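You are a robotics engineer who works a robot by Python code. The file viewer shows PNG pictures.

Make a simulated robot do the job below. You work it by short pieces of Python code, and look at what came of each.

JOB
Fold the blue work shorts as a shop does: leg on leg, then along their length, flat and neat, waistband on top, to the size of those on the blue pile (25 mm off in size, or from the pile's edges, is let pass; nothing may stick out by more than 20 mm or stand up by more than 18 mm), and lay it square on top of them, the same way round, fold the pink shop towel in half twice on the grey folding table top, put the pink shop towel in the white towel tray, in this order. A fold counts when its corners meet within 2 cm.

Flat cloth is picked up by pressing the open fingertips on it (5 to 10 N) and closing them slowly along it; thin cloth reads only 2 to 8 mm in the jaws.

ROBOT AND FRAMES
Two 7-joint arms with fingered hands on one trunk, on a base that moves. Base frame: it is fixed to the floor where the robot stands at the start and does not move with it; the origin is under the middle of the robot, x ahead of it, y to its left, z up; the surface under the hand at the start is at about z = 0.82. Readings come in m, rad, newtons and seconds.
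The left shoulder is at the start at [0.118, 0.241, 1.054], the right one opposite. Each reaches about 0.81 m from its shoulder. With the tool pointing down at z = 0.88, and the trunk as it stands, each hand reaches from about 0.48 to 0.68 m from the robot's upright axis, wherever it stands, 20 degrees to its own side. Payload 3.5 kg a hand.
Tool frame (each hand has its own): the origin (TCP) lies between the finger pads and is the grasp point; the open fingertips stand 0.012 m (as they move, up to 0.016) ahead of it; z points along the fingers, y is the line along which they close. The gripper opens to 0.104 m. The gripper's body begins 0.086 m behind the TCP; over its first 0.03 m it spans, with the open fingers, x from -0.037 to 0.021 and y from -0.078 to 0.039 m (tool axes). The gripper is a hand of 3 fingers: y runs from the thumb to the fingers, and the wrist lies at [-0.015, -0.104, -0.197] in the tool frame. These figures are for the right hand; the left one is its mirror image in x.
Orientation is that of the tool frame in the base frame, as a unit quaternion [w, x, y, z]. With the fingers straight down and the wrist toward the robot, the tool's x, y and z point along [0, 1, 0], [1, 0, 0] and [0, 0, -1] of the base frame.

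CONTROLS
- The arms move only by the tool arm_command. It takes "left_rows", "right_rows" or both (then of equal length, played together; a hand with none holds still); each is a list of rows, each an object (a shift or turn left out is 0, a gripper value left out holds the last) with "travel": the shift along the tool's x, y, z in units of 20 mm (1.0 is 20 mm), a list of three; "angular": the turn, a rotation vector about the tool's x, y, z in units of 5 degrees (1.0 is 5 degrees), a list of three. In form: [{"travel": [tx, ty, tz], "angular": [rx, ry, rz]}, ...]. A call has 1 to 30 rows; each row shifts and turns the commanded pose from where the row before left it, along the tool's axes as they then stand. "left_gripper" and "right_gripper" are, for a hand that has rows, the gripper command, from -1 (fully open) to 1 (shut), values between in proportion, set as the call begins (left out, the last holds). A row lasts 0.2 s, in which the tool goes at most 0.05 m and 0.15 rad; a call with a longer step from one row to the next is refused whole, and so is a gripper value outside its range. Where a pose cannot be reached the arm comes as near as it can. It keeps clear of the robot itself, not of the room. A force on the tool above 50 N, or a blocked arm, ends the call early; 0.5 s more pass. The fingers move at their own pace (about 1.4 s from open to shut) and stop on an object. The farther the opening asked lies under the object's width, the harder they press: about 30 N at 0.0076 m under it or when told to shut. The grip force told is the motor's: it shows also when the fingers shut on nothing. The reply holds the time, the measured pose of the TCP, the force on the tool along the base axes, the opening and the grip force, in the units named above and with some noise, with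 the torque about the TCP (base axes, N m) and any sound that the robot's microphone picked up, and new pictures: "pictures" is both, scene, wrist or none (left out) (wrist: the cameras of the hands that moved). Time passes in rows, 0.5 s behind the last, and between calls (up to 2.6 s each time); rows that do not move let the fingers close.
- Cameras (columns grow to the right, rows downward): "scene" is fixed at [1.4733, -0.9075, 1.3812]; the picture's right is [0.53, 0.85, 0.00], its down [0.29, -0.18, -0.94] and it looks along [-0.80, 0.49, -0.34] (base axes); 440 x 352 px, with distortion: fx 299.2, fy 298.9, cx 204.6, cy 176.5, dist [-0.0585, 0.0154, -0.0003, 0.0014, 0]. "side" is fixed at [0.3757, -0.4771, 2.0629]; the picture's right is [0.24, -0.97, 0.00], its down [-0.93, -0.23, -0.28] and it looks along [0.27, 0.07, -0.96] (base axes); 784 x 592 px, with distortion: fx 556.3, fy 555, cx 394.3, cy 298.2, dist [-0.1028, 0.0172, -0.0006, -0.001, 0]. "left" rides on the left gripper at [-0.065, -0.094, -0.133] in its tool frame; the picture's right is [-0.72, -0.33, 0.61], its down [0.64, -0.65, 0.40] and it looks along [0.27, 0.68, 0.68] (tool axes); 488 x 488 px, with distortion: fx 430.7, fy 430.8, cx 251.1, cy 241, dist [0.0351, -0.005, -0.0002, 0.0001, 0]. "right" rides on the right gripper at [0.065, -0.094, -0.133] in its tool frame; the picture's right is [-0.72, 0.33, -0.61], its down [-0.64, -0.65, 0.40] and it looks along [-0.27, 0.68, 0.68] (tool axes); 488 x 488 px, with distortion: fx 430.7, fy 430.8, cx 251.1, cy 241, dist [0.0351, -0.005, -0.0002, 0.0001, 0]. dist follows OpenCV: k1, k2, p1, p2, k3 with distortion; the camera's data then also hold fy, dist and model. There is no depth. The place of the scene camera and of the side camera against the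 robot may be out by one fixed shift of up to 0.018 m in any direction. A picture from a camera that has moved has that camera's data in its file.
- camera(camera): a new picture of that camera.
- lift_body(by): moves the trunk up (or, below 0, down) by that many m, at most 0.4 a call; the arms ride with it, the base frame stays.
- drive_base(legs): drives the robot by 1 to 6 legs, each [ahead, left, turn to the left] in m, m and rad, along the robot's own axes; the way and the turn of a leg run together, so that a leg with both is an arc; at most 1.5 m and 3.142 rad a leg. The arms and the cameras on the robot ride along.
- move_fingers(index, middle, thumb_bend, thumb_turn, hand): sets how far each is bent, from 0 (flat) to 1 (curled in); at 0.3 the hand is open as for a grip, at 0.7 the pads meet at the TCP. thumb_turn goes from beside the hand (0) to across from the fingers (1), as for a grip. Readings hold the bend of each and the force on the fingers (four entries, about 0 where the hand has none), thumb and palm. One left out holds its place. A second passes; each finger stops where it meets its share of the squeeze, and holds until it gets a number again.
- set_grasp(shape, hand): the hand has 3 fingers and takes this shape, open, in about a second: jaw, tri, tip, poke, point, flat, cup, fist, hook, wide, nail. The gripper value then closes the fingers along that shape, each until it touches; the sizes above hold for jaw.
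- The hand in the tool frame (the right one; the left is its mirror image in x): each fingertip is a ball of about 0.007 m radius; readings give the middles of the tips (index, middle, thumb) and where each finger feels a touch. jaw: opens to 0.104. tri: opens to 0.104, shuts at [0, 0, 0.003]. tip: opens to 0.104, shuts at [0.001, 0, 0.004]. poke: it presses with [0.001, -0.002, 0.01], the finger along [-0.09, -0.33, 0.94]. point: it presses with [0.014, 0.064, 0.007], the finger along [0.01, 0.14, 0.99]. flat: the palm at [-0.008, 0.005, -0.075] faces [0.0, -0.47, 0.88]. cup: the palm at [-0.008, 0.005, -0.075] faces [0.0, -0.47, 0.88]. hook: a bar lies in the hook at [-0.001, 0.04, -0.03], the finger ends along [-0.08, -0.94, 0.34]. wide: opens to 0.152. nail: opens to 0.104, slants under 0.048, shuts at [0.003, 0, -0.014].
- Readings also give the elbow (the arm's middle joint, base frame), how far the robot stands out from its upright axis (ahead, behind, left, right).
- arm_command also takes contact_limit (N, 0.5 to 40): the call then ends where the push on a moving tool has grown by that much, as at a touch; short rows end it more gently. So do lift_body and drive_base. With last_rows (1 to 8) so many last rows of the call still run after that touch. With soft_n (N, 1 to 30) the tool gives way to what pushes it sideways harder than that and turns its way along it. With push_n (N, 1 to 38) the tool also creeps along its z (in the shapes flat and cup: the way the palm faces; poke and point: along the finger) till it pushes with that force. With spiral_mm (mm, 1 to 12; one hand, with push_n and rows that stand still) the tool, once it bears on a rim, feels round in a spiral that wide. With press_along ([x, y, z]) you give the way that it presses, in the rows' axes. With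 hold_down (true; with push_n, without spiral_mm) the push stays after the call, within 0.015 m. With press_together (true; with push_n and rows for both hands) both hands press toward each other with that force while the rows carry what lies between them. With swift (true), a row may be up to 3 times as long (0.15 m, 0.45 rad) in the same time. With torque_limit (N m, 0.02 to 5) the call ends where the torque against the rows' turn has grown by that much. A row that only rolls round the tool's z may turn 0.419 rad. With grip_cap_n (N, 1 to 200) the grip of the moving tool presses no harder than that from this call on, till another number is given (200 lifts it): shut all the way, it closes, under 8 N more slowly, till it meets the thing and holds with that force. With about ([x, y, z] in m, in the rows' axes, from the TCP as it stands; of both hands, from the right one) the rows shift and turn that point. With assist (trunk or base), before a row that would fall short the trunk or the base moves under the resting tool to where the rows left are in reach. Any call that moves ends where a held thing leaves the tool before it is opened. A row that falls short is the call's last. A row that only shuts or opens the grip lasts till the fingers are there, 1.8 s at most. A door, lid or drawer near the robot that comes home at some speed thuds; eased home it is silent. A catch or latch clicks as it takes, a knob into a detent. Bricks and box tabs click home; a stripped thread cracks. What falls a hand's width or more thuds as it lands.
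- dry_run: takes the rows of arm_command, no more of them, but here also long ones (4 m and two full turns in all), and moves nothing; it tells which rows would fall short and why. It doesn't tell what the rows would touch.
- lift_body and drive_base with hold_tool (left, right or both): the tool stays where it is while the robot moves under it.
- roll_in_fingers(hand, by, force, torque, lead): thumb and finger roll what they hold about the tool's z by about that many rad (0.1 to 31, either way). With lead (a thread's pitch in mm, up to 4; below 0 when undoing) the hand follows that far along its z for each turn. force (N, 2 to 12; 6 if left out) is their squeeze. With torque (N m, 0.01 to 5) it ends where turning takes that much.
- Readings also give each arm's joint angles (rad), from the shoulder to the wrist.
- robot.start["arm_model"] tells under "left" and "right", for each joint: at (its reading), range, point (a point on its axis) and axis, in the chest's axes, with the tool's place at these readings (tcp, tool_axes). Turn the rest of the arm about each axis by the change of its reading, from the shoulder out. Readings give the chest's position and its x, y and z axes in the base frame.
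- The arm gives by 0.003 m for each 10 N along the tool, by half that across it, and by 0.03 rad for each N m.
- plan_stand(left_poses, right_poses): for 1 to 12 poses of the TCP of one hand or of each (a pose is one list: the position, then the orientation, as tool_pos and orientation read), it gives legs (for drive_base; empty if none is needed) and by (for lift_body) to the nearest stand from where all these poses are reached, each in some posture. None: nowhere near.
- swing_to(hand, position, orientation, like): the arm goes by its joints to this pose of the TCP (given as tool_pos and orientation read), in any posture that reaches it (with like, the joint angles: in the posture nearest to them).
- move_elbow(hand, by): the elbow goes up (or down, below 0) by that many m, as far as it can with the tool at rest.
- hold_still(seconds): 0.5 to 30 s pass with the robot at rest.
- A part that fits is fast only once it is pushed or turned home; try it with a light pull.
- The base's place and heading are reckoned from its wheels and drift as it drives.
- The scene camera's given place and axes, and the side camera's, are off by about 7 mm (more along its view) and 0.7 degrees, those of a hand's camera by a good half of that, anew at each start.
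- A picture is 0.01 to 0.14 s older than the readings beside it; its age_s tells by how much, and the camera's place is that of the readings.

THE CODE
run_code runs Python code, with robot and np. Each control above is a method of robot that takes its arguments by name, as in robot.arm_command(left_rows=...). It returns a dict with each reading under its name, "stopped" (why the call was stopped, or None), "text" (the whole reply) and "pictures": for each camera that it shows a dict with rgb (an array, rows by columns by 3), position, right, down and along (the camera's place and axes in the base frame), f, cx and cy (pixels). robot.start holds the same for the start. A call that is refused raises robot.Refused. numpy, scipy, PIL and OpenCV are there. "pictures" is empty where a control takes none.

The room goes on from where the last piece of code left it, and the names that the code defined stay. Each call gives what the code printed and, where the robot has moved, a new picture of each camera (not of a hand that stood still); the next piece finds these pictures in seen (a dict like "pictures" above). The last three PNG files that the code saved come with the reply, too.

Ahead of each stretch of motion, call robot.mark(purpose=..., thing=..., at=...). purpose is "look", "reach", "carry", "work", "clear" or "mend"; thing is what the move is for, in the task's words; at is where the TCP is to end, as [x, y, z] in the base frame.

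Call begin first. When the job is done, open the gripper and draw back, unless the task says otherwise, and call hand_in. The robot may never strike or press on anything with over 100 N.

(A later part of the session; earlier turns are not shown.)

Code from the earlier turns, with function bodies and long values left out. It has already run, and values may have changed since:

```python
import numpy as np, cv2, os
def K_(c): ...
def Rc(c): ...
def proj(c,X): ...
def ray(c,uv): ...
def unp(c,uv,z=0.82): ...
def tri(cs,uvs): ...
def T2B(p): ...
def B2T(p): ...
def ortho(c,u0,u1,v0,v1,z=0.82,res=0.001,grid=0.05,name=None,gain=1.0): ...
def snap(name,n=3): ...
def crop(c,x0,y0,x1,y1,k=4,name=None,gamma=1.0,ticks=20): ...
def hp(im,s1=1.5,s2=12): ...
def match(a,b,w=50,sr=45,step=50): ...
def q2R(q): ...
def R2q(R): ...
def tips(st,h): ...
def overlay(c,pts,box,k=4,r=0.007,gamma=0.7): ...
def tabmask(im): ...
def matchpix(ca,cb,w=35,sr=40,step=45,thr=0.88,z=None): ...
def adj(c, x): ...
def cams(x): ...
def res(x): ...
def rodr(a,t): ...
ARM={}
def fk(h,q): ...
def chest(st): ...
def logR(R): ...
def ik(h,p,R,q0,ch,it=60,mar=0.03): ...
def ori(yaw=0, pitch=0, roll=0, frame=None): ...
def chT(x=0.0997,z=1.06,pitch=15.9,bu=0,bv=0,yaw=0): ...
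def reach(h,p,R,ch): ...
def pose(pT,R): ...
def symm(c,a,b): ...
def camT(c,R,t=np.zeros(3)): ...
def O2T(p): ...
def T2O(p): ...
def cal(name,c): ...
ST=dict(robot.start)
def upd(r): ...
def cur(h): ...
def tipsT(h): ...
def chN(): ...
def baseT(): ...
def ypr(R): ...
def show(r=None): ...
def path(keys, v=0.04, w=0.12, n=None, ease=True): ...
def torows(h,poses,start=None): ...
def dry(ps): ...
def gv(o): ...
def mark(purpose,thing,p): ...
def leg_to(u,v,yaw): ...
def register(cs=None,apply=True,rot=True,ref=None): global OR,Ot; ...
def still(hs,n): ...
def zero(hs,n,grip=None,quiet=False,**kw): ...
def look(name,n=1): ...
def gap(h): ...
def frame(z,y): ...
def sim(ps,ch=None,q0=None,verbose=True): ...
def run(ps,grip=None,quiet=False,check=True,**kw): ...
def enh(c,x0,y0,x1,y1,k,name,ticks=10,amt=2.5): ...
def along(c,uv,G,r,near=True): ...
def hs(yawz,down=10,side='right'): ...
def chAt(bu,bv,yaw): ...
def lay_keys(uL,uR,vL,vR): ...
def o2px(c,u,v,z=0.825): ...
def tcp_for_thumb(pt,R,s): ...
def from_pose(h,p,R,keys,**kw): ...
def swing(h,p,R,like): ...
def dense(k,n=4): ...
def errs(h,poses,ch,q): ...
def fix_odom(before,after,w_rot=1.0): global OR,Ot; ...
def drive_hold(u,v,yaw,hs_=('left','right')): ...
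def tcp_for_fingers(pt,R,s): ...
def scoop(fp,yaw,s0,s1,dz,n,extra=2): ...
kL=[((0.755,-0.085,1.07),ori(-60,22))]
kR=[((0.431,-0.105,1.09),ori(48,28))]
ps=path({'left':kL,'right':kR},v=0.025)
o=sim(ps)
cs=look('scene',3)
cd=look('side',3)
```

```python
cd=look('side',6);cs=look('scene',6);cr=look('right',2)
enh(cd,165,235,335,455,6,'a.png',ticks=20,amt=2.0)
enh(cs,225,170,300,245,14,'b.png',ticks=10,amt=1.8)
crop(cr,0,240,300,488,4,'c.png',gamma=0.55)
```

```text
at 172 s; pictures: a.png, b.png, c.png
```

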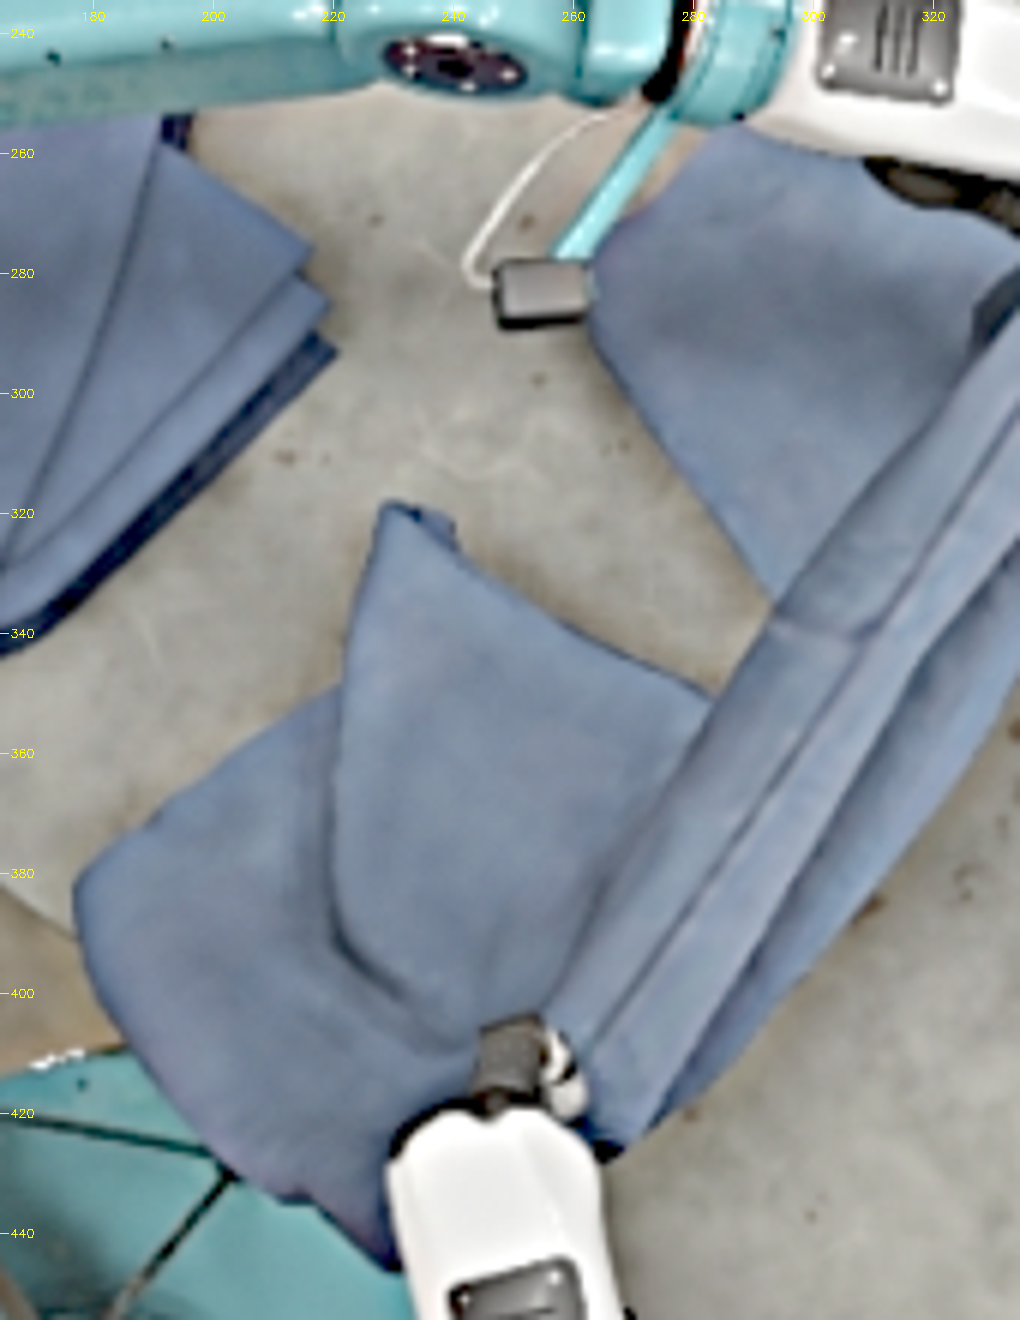

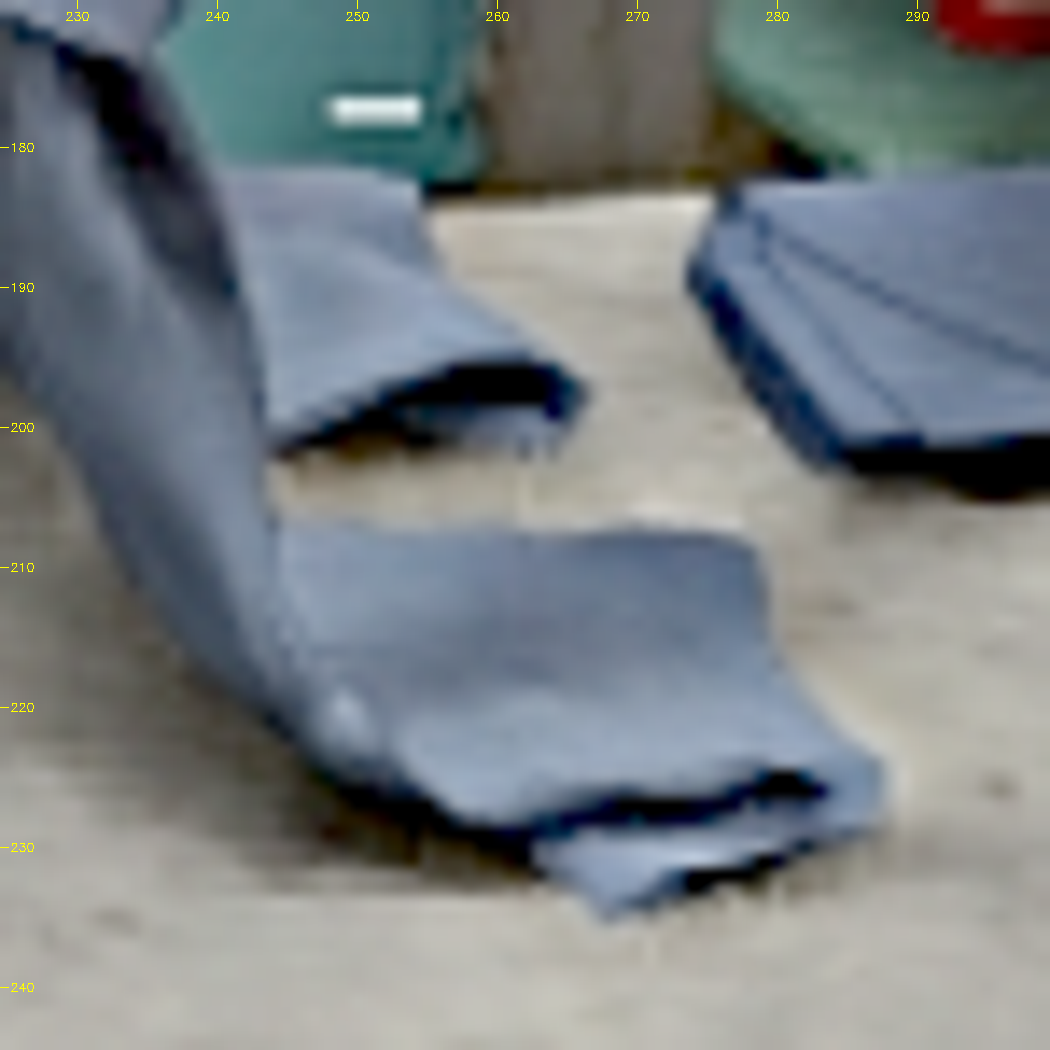

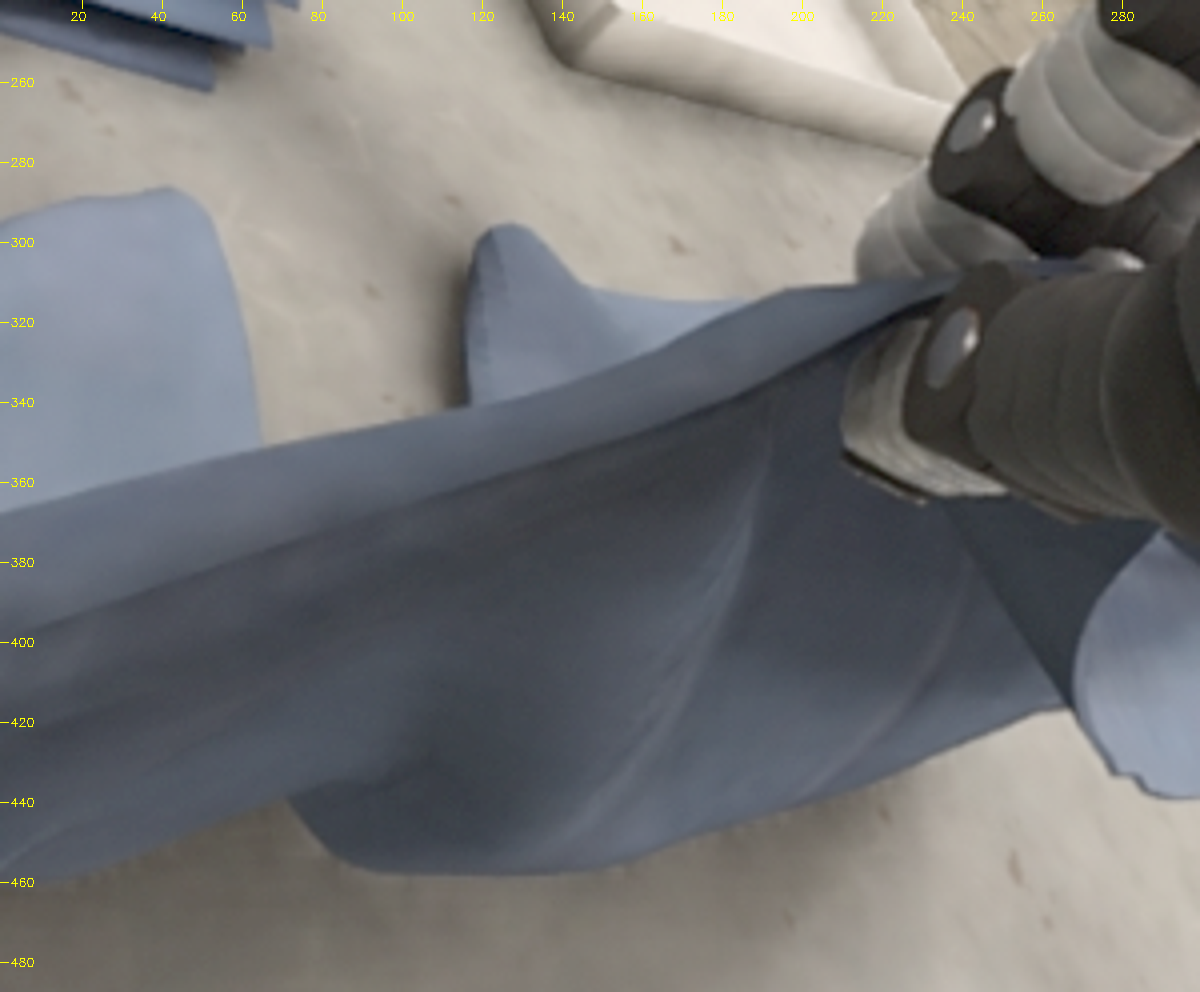

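```python
mark('work','blue work shorts',(0.441,-0.32,0.85))
r=drive_hold(0.08,-0.04,-20)
print(ST['left_joint angles'],ST['right_joint angles'])
KL=[((0.760,-0.215,0.985),ori(-64,14)),((0.768,-0.30,0.875),ori(-68,5))]
KR=[((0.436,-0.24,0.998),ori(46,22)),((0.441,-0.335,0.878),ori(45,16))]
ps=path({'left':KL,'right':KR},v=0.028)
sim(ps);dry(ps)
```

```text
odom fix [0.0001 0.001  0.0027]
left [ 0.7552 -0.0856  1.0713] [-60.1  22.3  -0.1] F [-1.4  0.7 -1.2] open 0.0 grip 30.1 ff [0.1, 0.0, 0.0, 0.1, 0.0, 0.1] elb [0.54 0.28 1.09]
right [ 0.4294 -0.1059  1.0903] [47.6 28.   0.1] F [ 1.8  0.  -0.5] open 0.0001 grip 30.1 ff [0.1, 0.1, 0.1, 0.0, 0.0, 0.1] elb [ 0.23 -0.52  1.23]
t 177.3 base [  0.083  -0.034 -20.308] chest [ 0.1717 -0.0705  1.0633]
[1.943, 0.878, -1.189, 1.593, 1.606, -0.99, 0.049] [-0.565, 2.491, 1.567, 2.389, 1.361, -0.586, 1.075]
sim left err 0.0002 lowest joint over table 1.047 q [ 1.79  0.02 -1.35  0.62  1.57 -0.94 -0.31] elbow [0.55 0.02 1.05]
sim right err 0.0 lowest joint over table 1.039 q [-0.99  1.85  1.16  2.34  1.72 -0.51 -0.22] elbow [ 0.11 -0.61  1.08]
dry: 13 rows; every row is in reach
left fingertips at the last pose, as now bent (base frame): [[0.609, -0.557, 0.871], [0.624, -0.552, 0.873], [0.607, -0.541, 0.87]]
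right fingertips at the last pose, as now bent (base frame): [[0.296, -0.464, 0.876], [0.302, -0.479, 0.877], [0.288, -0.475, 0.873]]
at 177 s; pictures: scene, side
```

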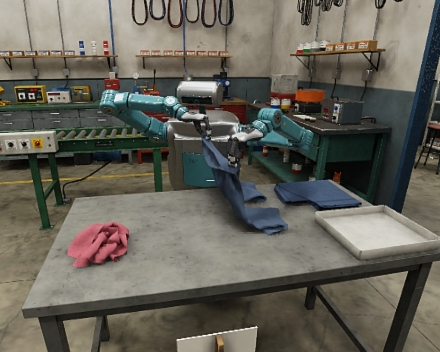

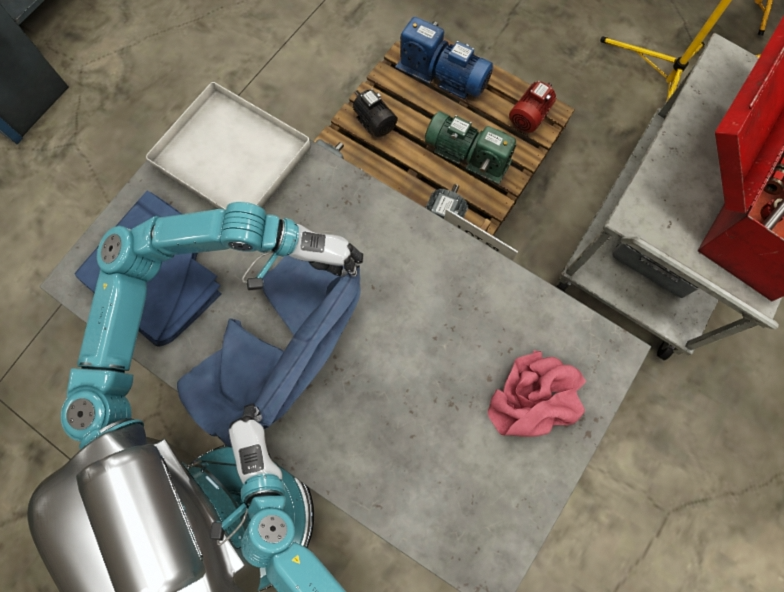

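```python
KL=[((0.760,-0.215,1.01),ori(-64,15)),((0.766,-0.312,0.905),ori(-67,7))]
KR=[((0.436,-0.24,1.022),ori(46,23)),((0.441,-0.347,0.91),ori(45,17))]
ps=path({'left':KL,'right':KR},v=0.028)
sim(ps)
r=run(ps)
cs=look('scene',4); cd=look('side',4)
crop(cs,130,140,310,255,6,'a.png',gamma=0.6,ticks=10)
ortho(cd,0.25,1.0,-0.5,0.3,0.825,name='b.png',gain=1.3)
```

```text
sim left err 0.0002 lowest joint over table 1.06 q [ 1.83  0.01 -1.35  0.63  1.56 -0.94 -0.26] elbow [0.55 0.02 1.06]
sim right err 0.0 lowest joint over table 1.068 q [-0.97  1.8   1.26  2.32  1.88 -0.6  -0.31] elbow [ 0.1  -0.61  1.08]
left [ 0.7654 -0.3127  0.9044] [-67.1   7.    0.2] F [-1.9 -0.5 -1.3] open 0.0 grip 30.0 ff [0.0, 0.1, 0.1, 0.1, 0.0, 0.0] elb [0.54 0.02 1.06]
right [ 0.4408 -0.3462  0.9109] [45.1 17.4  0.2] F [ 2.  -0.1 -0.8] open 0.0001 grip 30.2 ff [0.0, 0.1, 0.1, 0.1, 0.0, 0.1] elb [ 0.09 -0.6   1.09]
t 180.3 base [  0.083  -0.035 -20.308] chest [ 0.1698 -0.0697  1.0657]
at 181 s; pictures: scene, right, left, side, a.png, b.png
```

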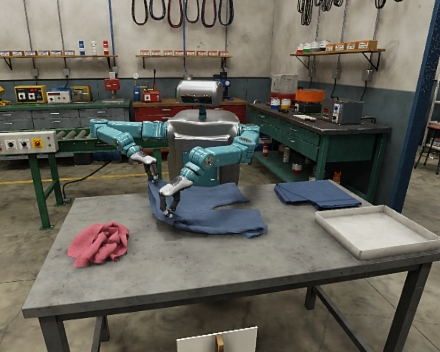

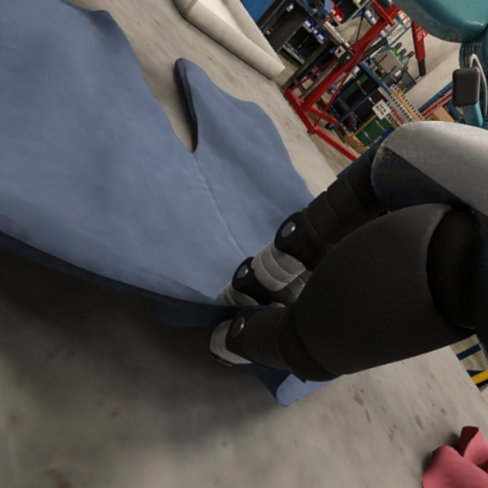

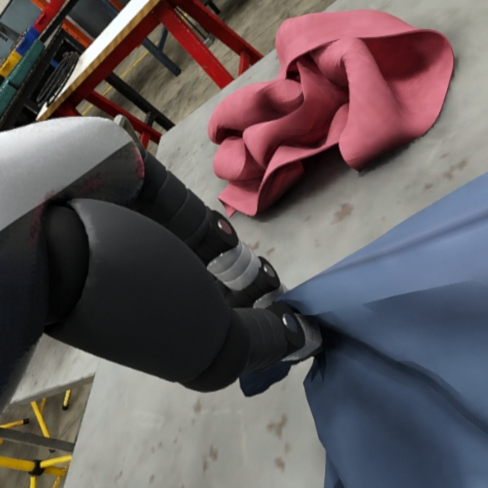

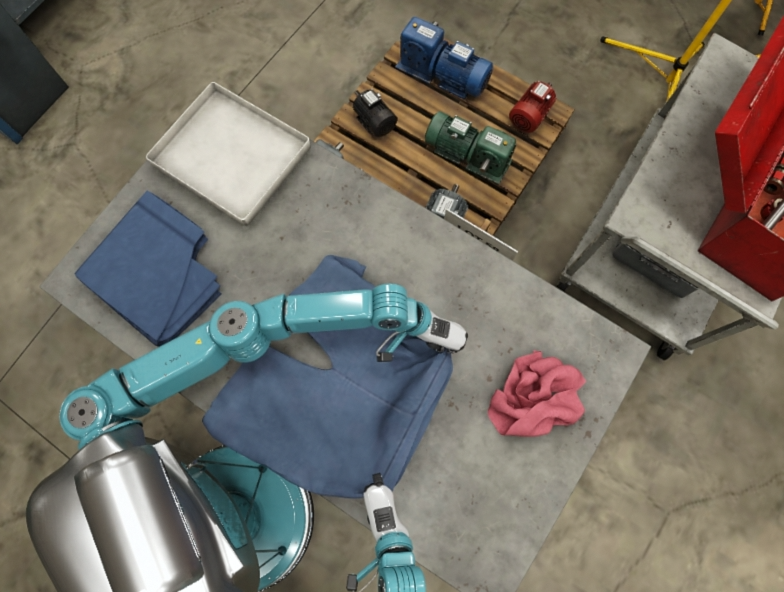

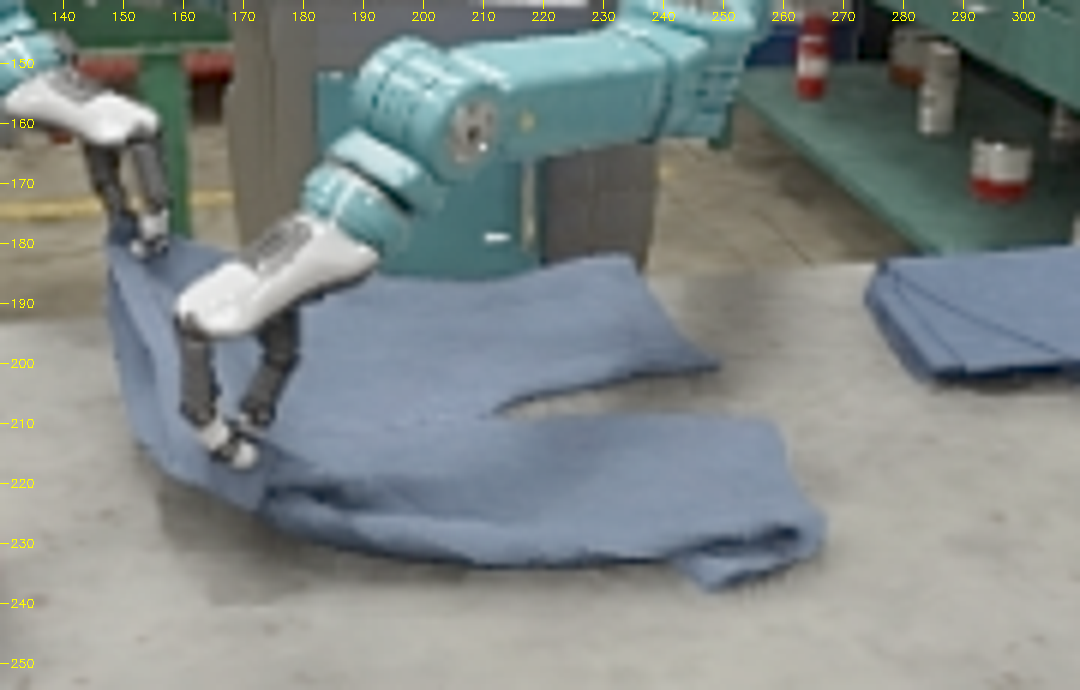

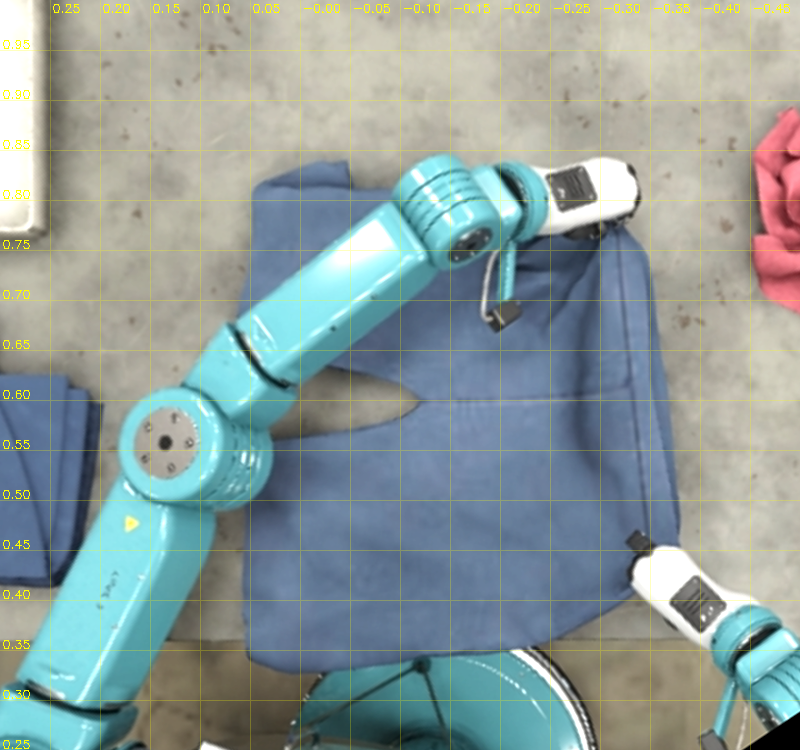

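```python
cs=look('scene',8);cd=look('side',6);cl=look('left',2);cr=look('right',2)
enh(cs,135,165,215,245,12,'a.png',ticks=10,amt=2.0)
enh(cd,340,320,480,510,6,'b.png',ticks=20,amt=2.5)
crop(cl,200,160,488,488,3,'c.png',gamma=0.55)
print(tipsT('left'),tipsT('right'),gap('left'),gap('right'))
```

```text
[[ 0.7609 -0.3181  0.9011]
 [ 0.7738 -0.3064  0.9015]
 [ 0.7533 -0.3035  0.8986]] [[ 0.4387 -0.3382  0.9087]
 [ 0.4496 -0.3512  0.9085]
 [ 0.4343 -0.3522  0.9046]] [0.0166 0.011 ] [0.0136 0.0121]
at 181 s; pictures: a.png, b.png, c.png
```

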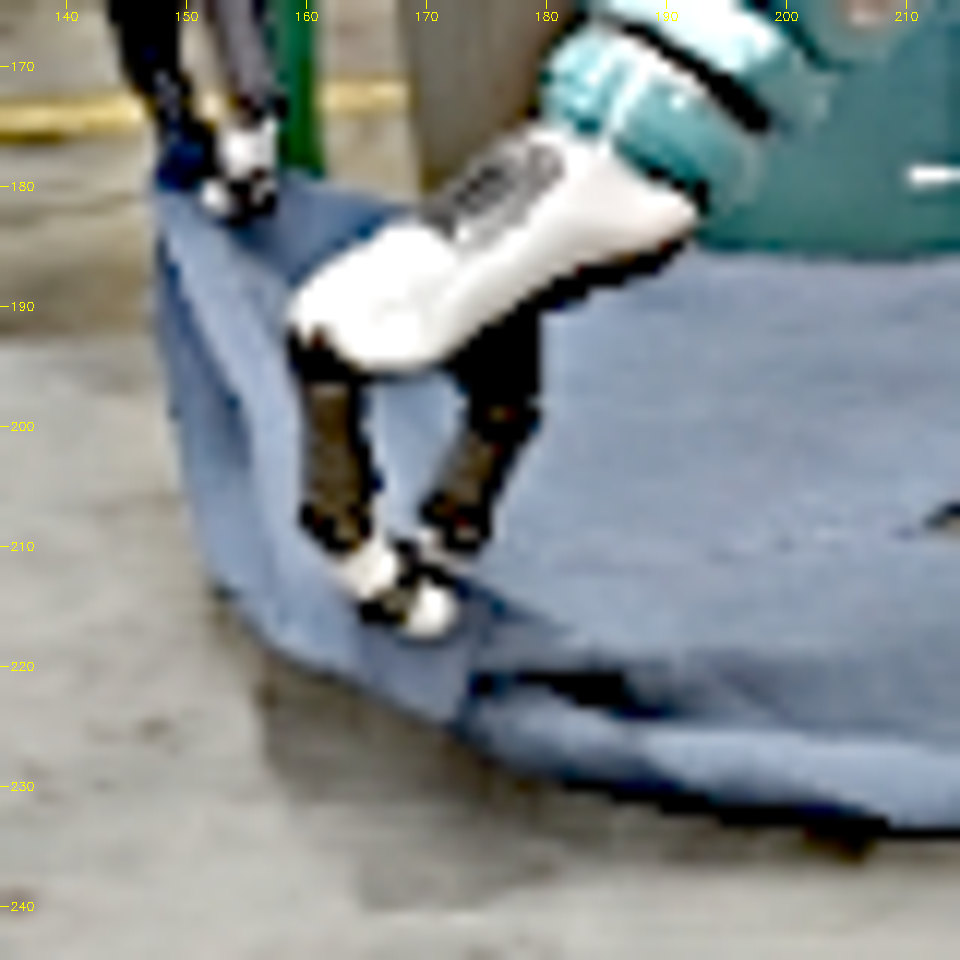

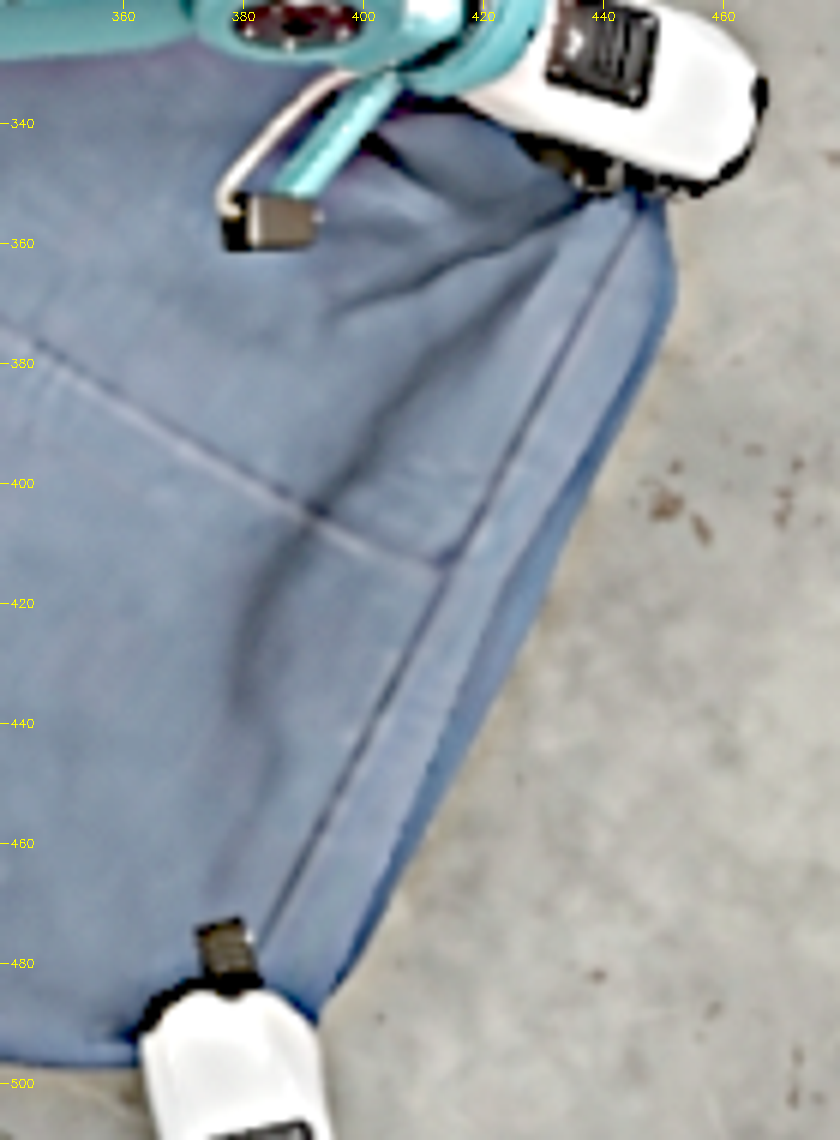

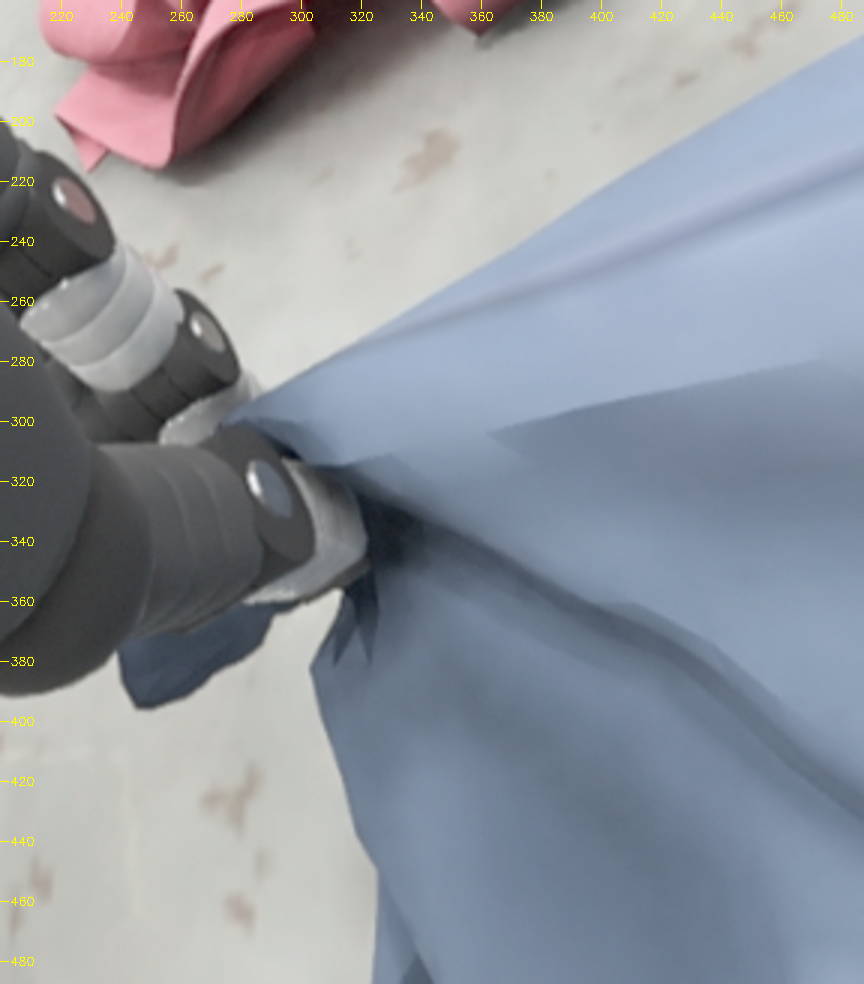

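```python
print(tri([cl,cs],[(245,395),(172,225)]))
print(tri([cl,cs],[(240,378),(173,222)]))
print(tri([cl,cs],[(304,382),(176,213)]))
crop(cr,130,250,400,440,4,'a.png',gamma=0.5)
print(tri([cr,cs],[(283,404),(172,225)]))
print(tri([cr,cs],[(283,404),(158,218)]))
print(tri([cr,cl],[(283,404),(245,395)]))
```

```text
(array([ 0.7996, -0.2974,  0.8769]), [0.003, 0.003])
(array([ 0.7943, -0.297 ,  0.8865]), [0.001, 0.001])
(array([ 0.7523, -0.2831,  0.8984]), [0.0021, 0.0021])
(array([ 0.6334, -0.3257,  0.7797]), [0.0379, 0.0379])
(array([ 0.5973, -0.3538,  0.801 ]), [0.0128, 0.0128])
(array([ 0.9908, -0.3645,  0.5909]), [0.0625, 0.0625])
at 181 s; pictures: a.png
```

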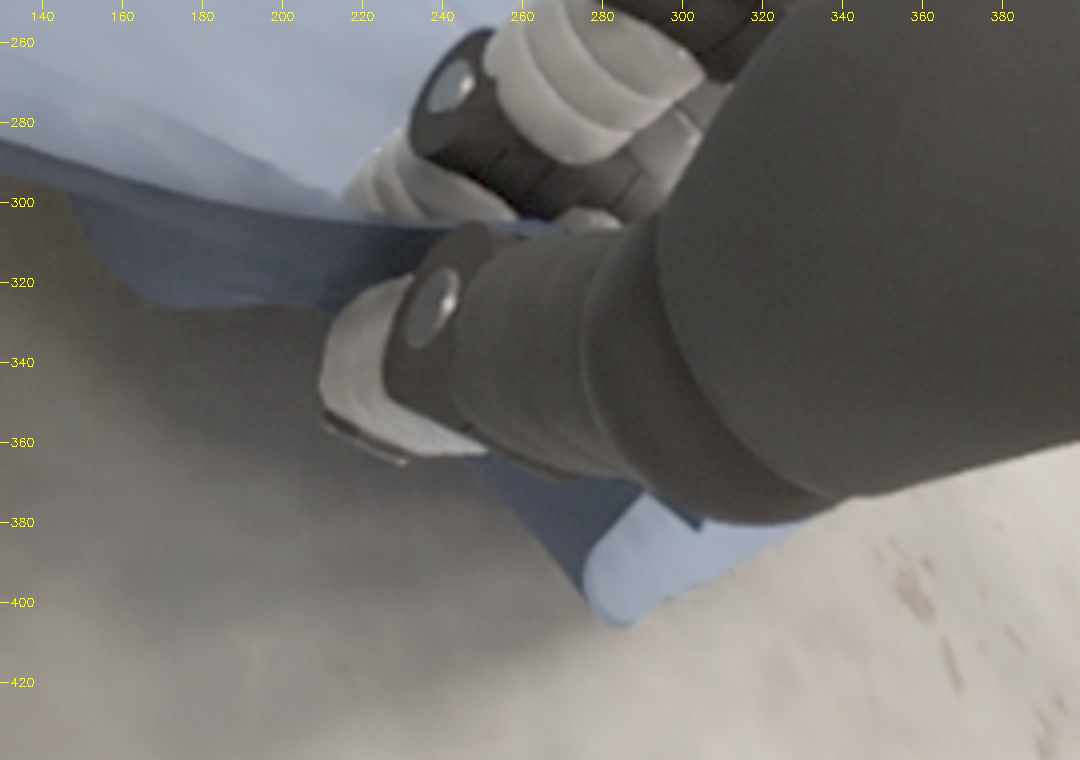

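```python
KL=[((0.766,-0.322,0.841),ori(-67,0.5))]
KR=[((0.441,-0.358,0.848),ori(45,15))]
ps=path({'left':KL,'right':KR},v=0.016)
sim(ps)
mark('work','blue work shorts',KL[0][0])
r=run(ps)
cl=look('left',2);cs=look('scene',4);cd=look('side',4)
enh(cs,130,165,280,255,7,'a.png',ticks=10,amt=1.6)
ortho(cd,0.25,1.0,-0.5,0.3,0.825,name='b.png',gain=1.3)
print(tipsT('left'),tipsT('right'))
```

```text
sim left err 0.0178 lowest joint over table 1.03 q [ 1.74 -0.1  -1.4   0.47  1.57 -0.93 -0.33] elbow [ 0.5  -0.05  1.05]
sim right err 0.0001 lowest joint over table 1.012 q [-1.03  1.83  1.08  2.26  1.81 -0.47 -0.41] elbow [ 0.1  -0.6   1.08]
Traceback (most recent call last):
  File "code80", line 6, in <module>
    r=run(ps)
  File "code28", line 7, in run
    raise RuntimeError('dry run: '+d['text'])
RuntimeError: dry run: left hand would fall short: row 4, 5, 6 (row 4: the arm is stretched; short by 0.006 m and 0.017 rad; the last pose is in reach with the trunk moved by -0.05 m; with assist the robot looks for a place from which the rows are in reach)
left fingertips at the last pose, as now bent (base frame): [[0.6, -0.577, 0.837], [0.615, -0.57, 0.839], [0.598, -0.561, 0.837]]
right fingertips at the last pose, as now bent (base frame): [[0.288, -0.486, 0.845], [0.293, -0.502, 0.846], [0.279, -0.498, 0.842]]
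at 181 s; pictures: scene, side
```

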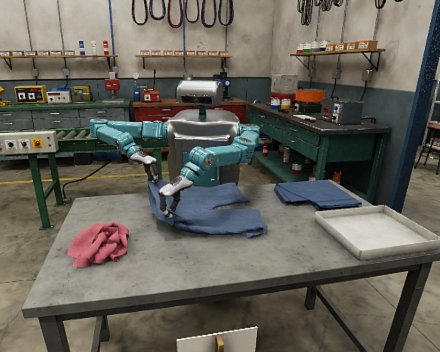

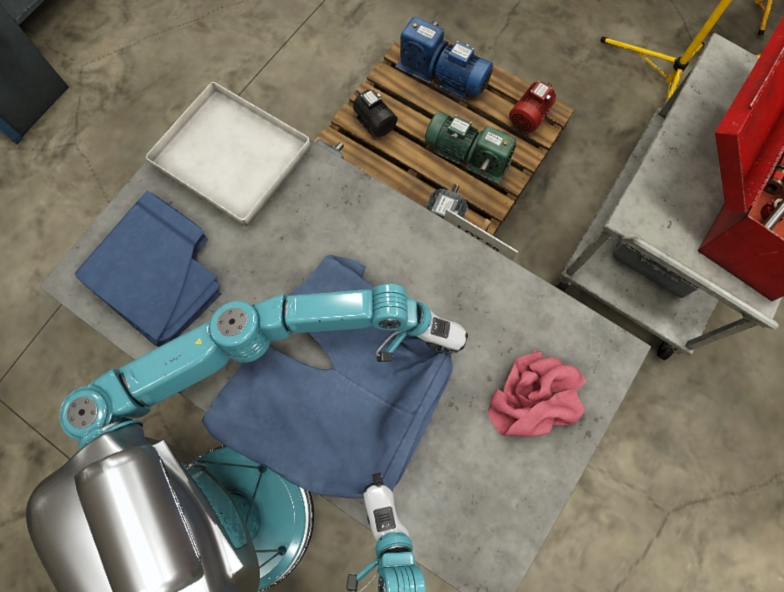

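```python
for pit in (6,8,10):
    KL=[((0.766,-0.322,0.842),ori(-63,pit))]
    KR=[((0.441,-0.358,0.848),ori(45,15))]
    ps=path({'left':KL,'right':KR},v=0.016)
    sim(ps)
    if 'every row' in dry(ps)['text']: break
KL=[((0.766,-0.322,0.842),ori(-63,pit+2))]
ps=path({'left':KL,'right':KR},v=0.016)
r=run(ps)
cl=look('left',2);cs=look('scene',4);cd=look('side',4)
enh(cs,130,165,280,255,7,'a.png',ticks=10,amt=1.6)
ortho(cd,0.25,1.0,-0.5,0.3,0.825,name='b.png',gain=1.3)
print(tipsT('left'),tipsT('right'))
```

```text
sim left err 0.0003 lowest joint over table 1.026 q [ 1.73 -0.07 -1.36  0.52  1.48 -0.84 -0.23] elbow [0.53 0.   1.03]
sim right err 0.0001 lowest joint over table 1.012 q [-1.03  1.83  1.08  2.26  1.81 -0.47 -0.41] elbow [ 0.1  -0.6   1.08]
dry: 5 rows; every row is in reach
left fingertips at the last pose, as now bent (base frame): [[0.6, -0.577, 0.839], [0.615, -0.569, 0.84], [0.597, -0.562, 0.837]]
right fingertips at the last pose, as now bent (base frame): [[0.288, -0.486, 0.845], [0.293, -0.502, 0.846], [0.279, -0.498, 0.842]]
left [ 0.7659 -0.322   0.8433] [-63.2   8.2  -0.5] F [-1.3  0.3  2.5] open 0.0 grip 30.7 ff [0.0, 0.0, 0.0, 0.1, 0.1, 0.1] elb [0.54 0.02 1.02]
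right [ 0.4413 -0.3582  0.8475] [45.  14.8 -0.3] F [2.2 0.4 0.8] open 0.0001 grip 30.2 ff [0.0, 0.1, 0.1, 0.0, 0.1, 0.0] elb [ 0.11 -0.6   1.08]
t 182.2 base [  0.083  -0.035 -20.308] chest [ 0.1715 -0.0711  1.0604]
[[ 0.7619 -0.3277  0.8402]
 [ 0.7739 -0.3152  0.8402]
 [ 0.7532 -0.3137  0.8373]] [[ 0.4391 -0.3503  0.845 ]
 [ 0.45   -0.3633  0.845 ]
 [ 0.4346 -0.3644  0.8416]]
at 182 s; pictures: scene, right, left, side, a.png, b.png
```

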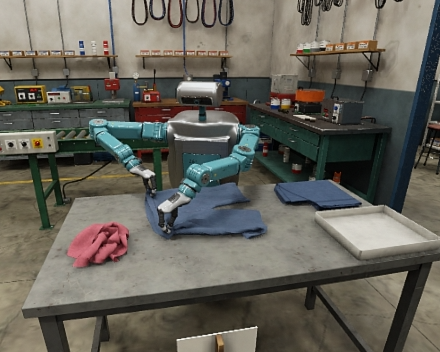

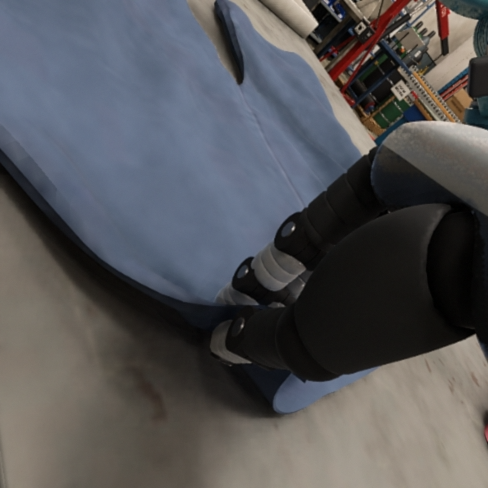

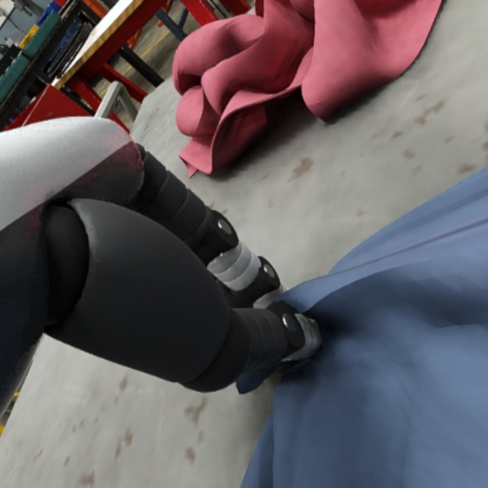

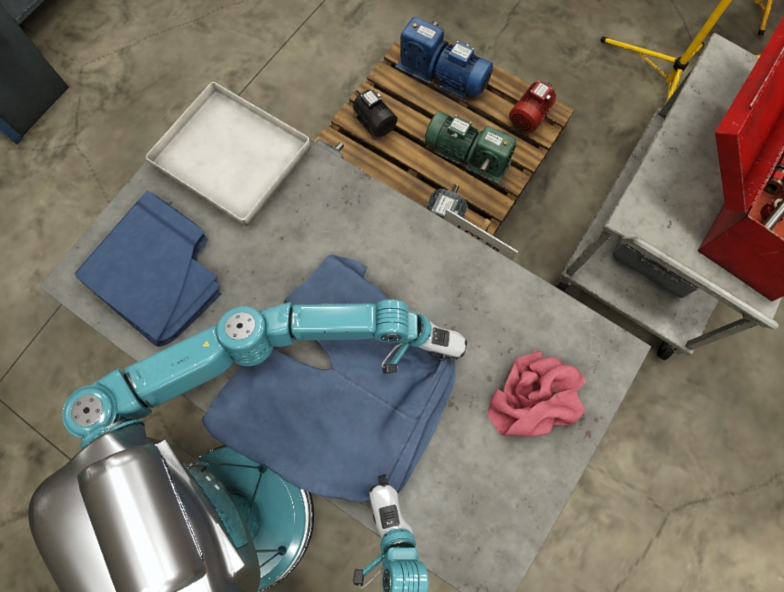

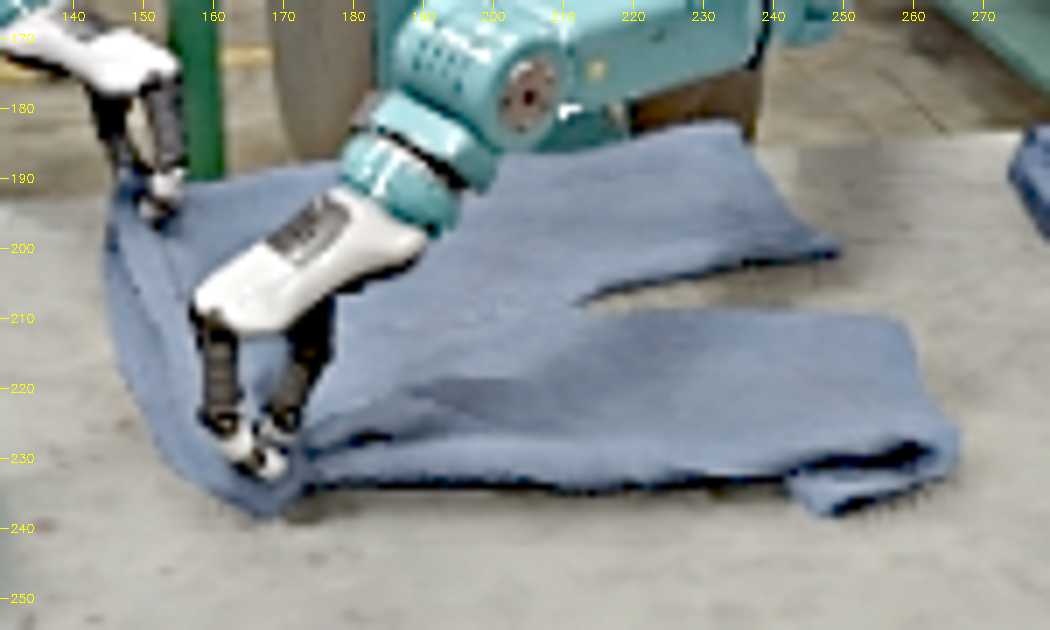

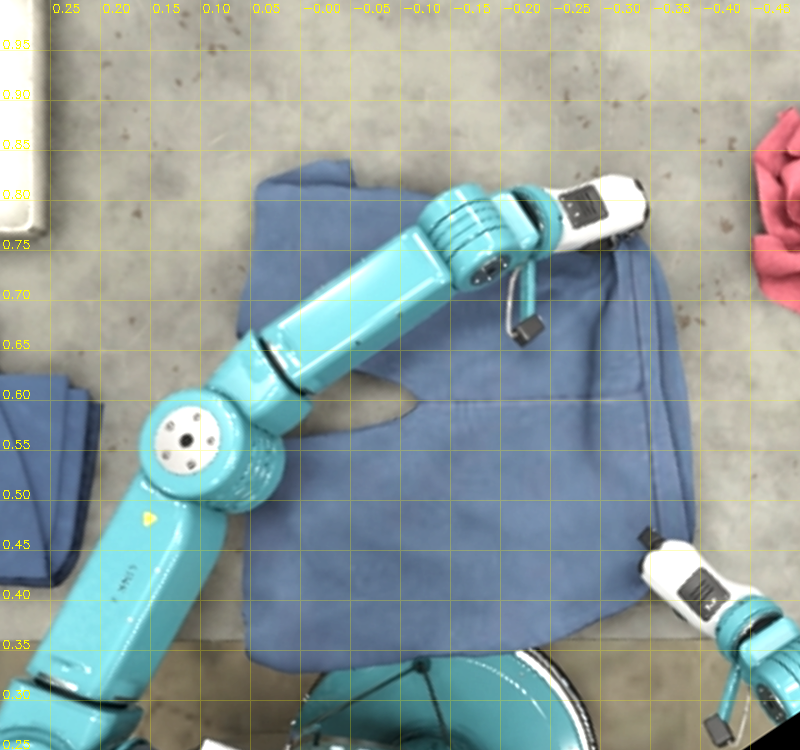

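```python
S_=0.119
def fpose(pt,yaw,pit,s=S_,roll=0):
    R=ori(yaw,pit,roll);return (tcp_for_fingers(np.array(pt,float),R,s),R)
p0,R0_=cur('left')
hov=fpose((0.828,-0.03,0.875),-20,-11)
K=[(p0+[0,0,0.004],R0_),(p0+[0,0,0.012],R0_),((0.762,-0.30,0.89),ori(-58,8)),((0.765,-0.12,0.92),ori(-35,-3)),hov]
ps1={'left':[(p0+[0,0,0.002*i],R0_) for i in (1,2,3)]}
ps2=from_pose('left',p0+[0,0,0.006],R0_,K[2:],v=0.04)
psA={'left':ps1['left']+ps2['left']}
o=sim(psA);dry(psA)
drag=[hov,fpose((0.828,-0.03,0.829),-20,-11),fpose((0.868,-0.01,0.829),5,-11),fpose((0.893,0.028,0.829),25,-11)]
sim({'left':dense(drag)},None,o)
print(ARM['left']['lo'],ARM['left']['hi'])
```

```text
sim left err 0.0001 lowest joint over table 1.019 q [ 1.9   0.79 -1.5   1.49  1.31 -1.34  0.72] elbow [0.56 0.25 1.07]
dry: 13 rows; every row is in reach
left fingertips at the last pose, as now bent (base frame): [[0.717, -0.289, 0.887], [0.723, -0.274, 0.89], [0.704, -0.28, 0.89]]
sim left err 0.0002 lowest joint over table 1.051 q [ 1.85  0.56 -1.57  1.07  1.13 -1.46  1.32] elbow [0.57 0.18 1.06]
[-1.1519 -0.4014 -2.5656  0.0349 -2.8623 -2.0071 -3.002 ] [2.9671 2.5656 2.5656 2.5133 2.8623 2.0071 3.002 ]
at 182 s; pictures: scene, side
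```

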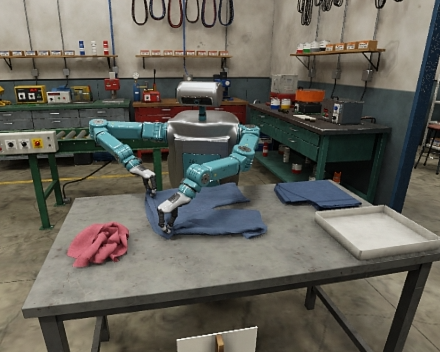

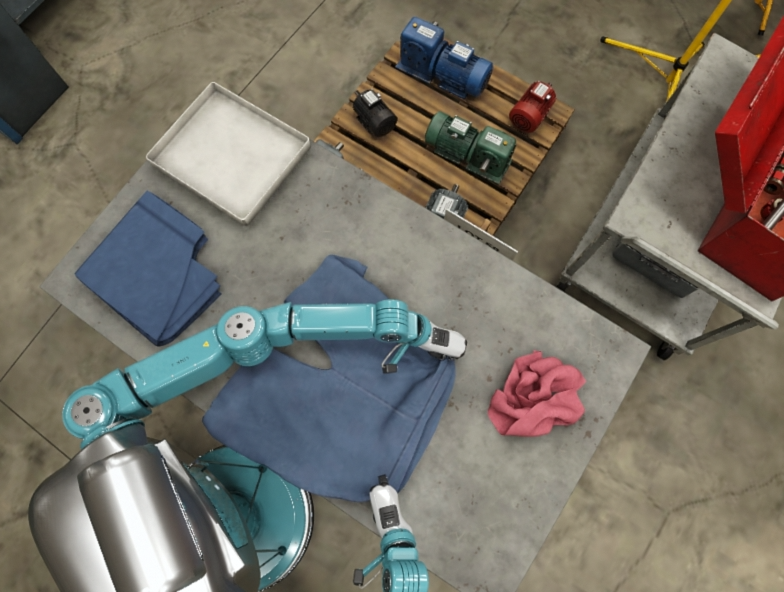

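```python
ps1={'left':[(p0+[0,0,dz],R0_) for dz in (0.002,0.007,0.015)]}
ps2=from_pose('left',p0+[0,0,0.015],R0_,[((0.762,-0.30,0.895),ori(-58,6)),((0.765,-0.12,0.915),ori(-35,-4)),hov],v=0.04)
psA={'left':ps1['left']+ps2['left']}
mark('reach','blue work shorts',hov[0])
r=run(psA,grip={'left':-1})
cl=look('left',2);cs=look('scene',4);cd=look('side',4)
enh(cs,130,165,290,255,7,'a.png',ticks=10,amt=1.6)
ortho(cd,0.25,1.0,-0.5,0.3,0.825,name='b.png',gain=1.3)
print(tipsT('left'))
ortho(cl,0.7,0.95,-0.2,0.12,0.826,res=0.0004,grid=0.02,name='c.png',gain=1.5)
```

```text
left [ 0.7714 -0.0099  0.8928] [-19.7 -10.9   0.3] F [-0.2 -0.2  0.1] open 0.096 grip 0.0 ff [0.1, 0.0, 0.0, 0.0, 0.0, 0.1] elb [0.56 0.25 1.07]
right [ 0.4404 -0.3579  0.8489] [45.  14.8 -0.2] F [-0.4 -1.1 -0.5] open 0.0001 grip 30.4 ff [0.1, 0.0, 0.0, 0.0, 0.0, 0.0] elb [ 0.1  -0.61  1.08]
t 185.1 base [  0.083  -0.035 -20.308] chest [ 0.1722 -0.0713  1.0593]
[[ 0.8223 -0.0342  0.88  ]
 [ 0.8285 -0.0178  0.8777]
 [ 0.7158  0.0099  0.9028]]
at 192 s; pictures: scene, left, side, a.png, b.png, c.png
```

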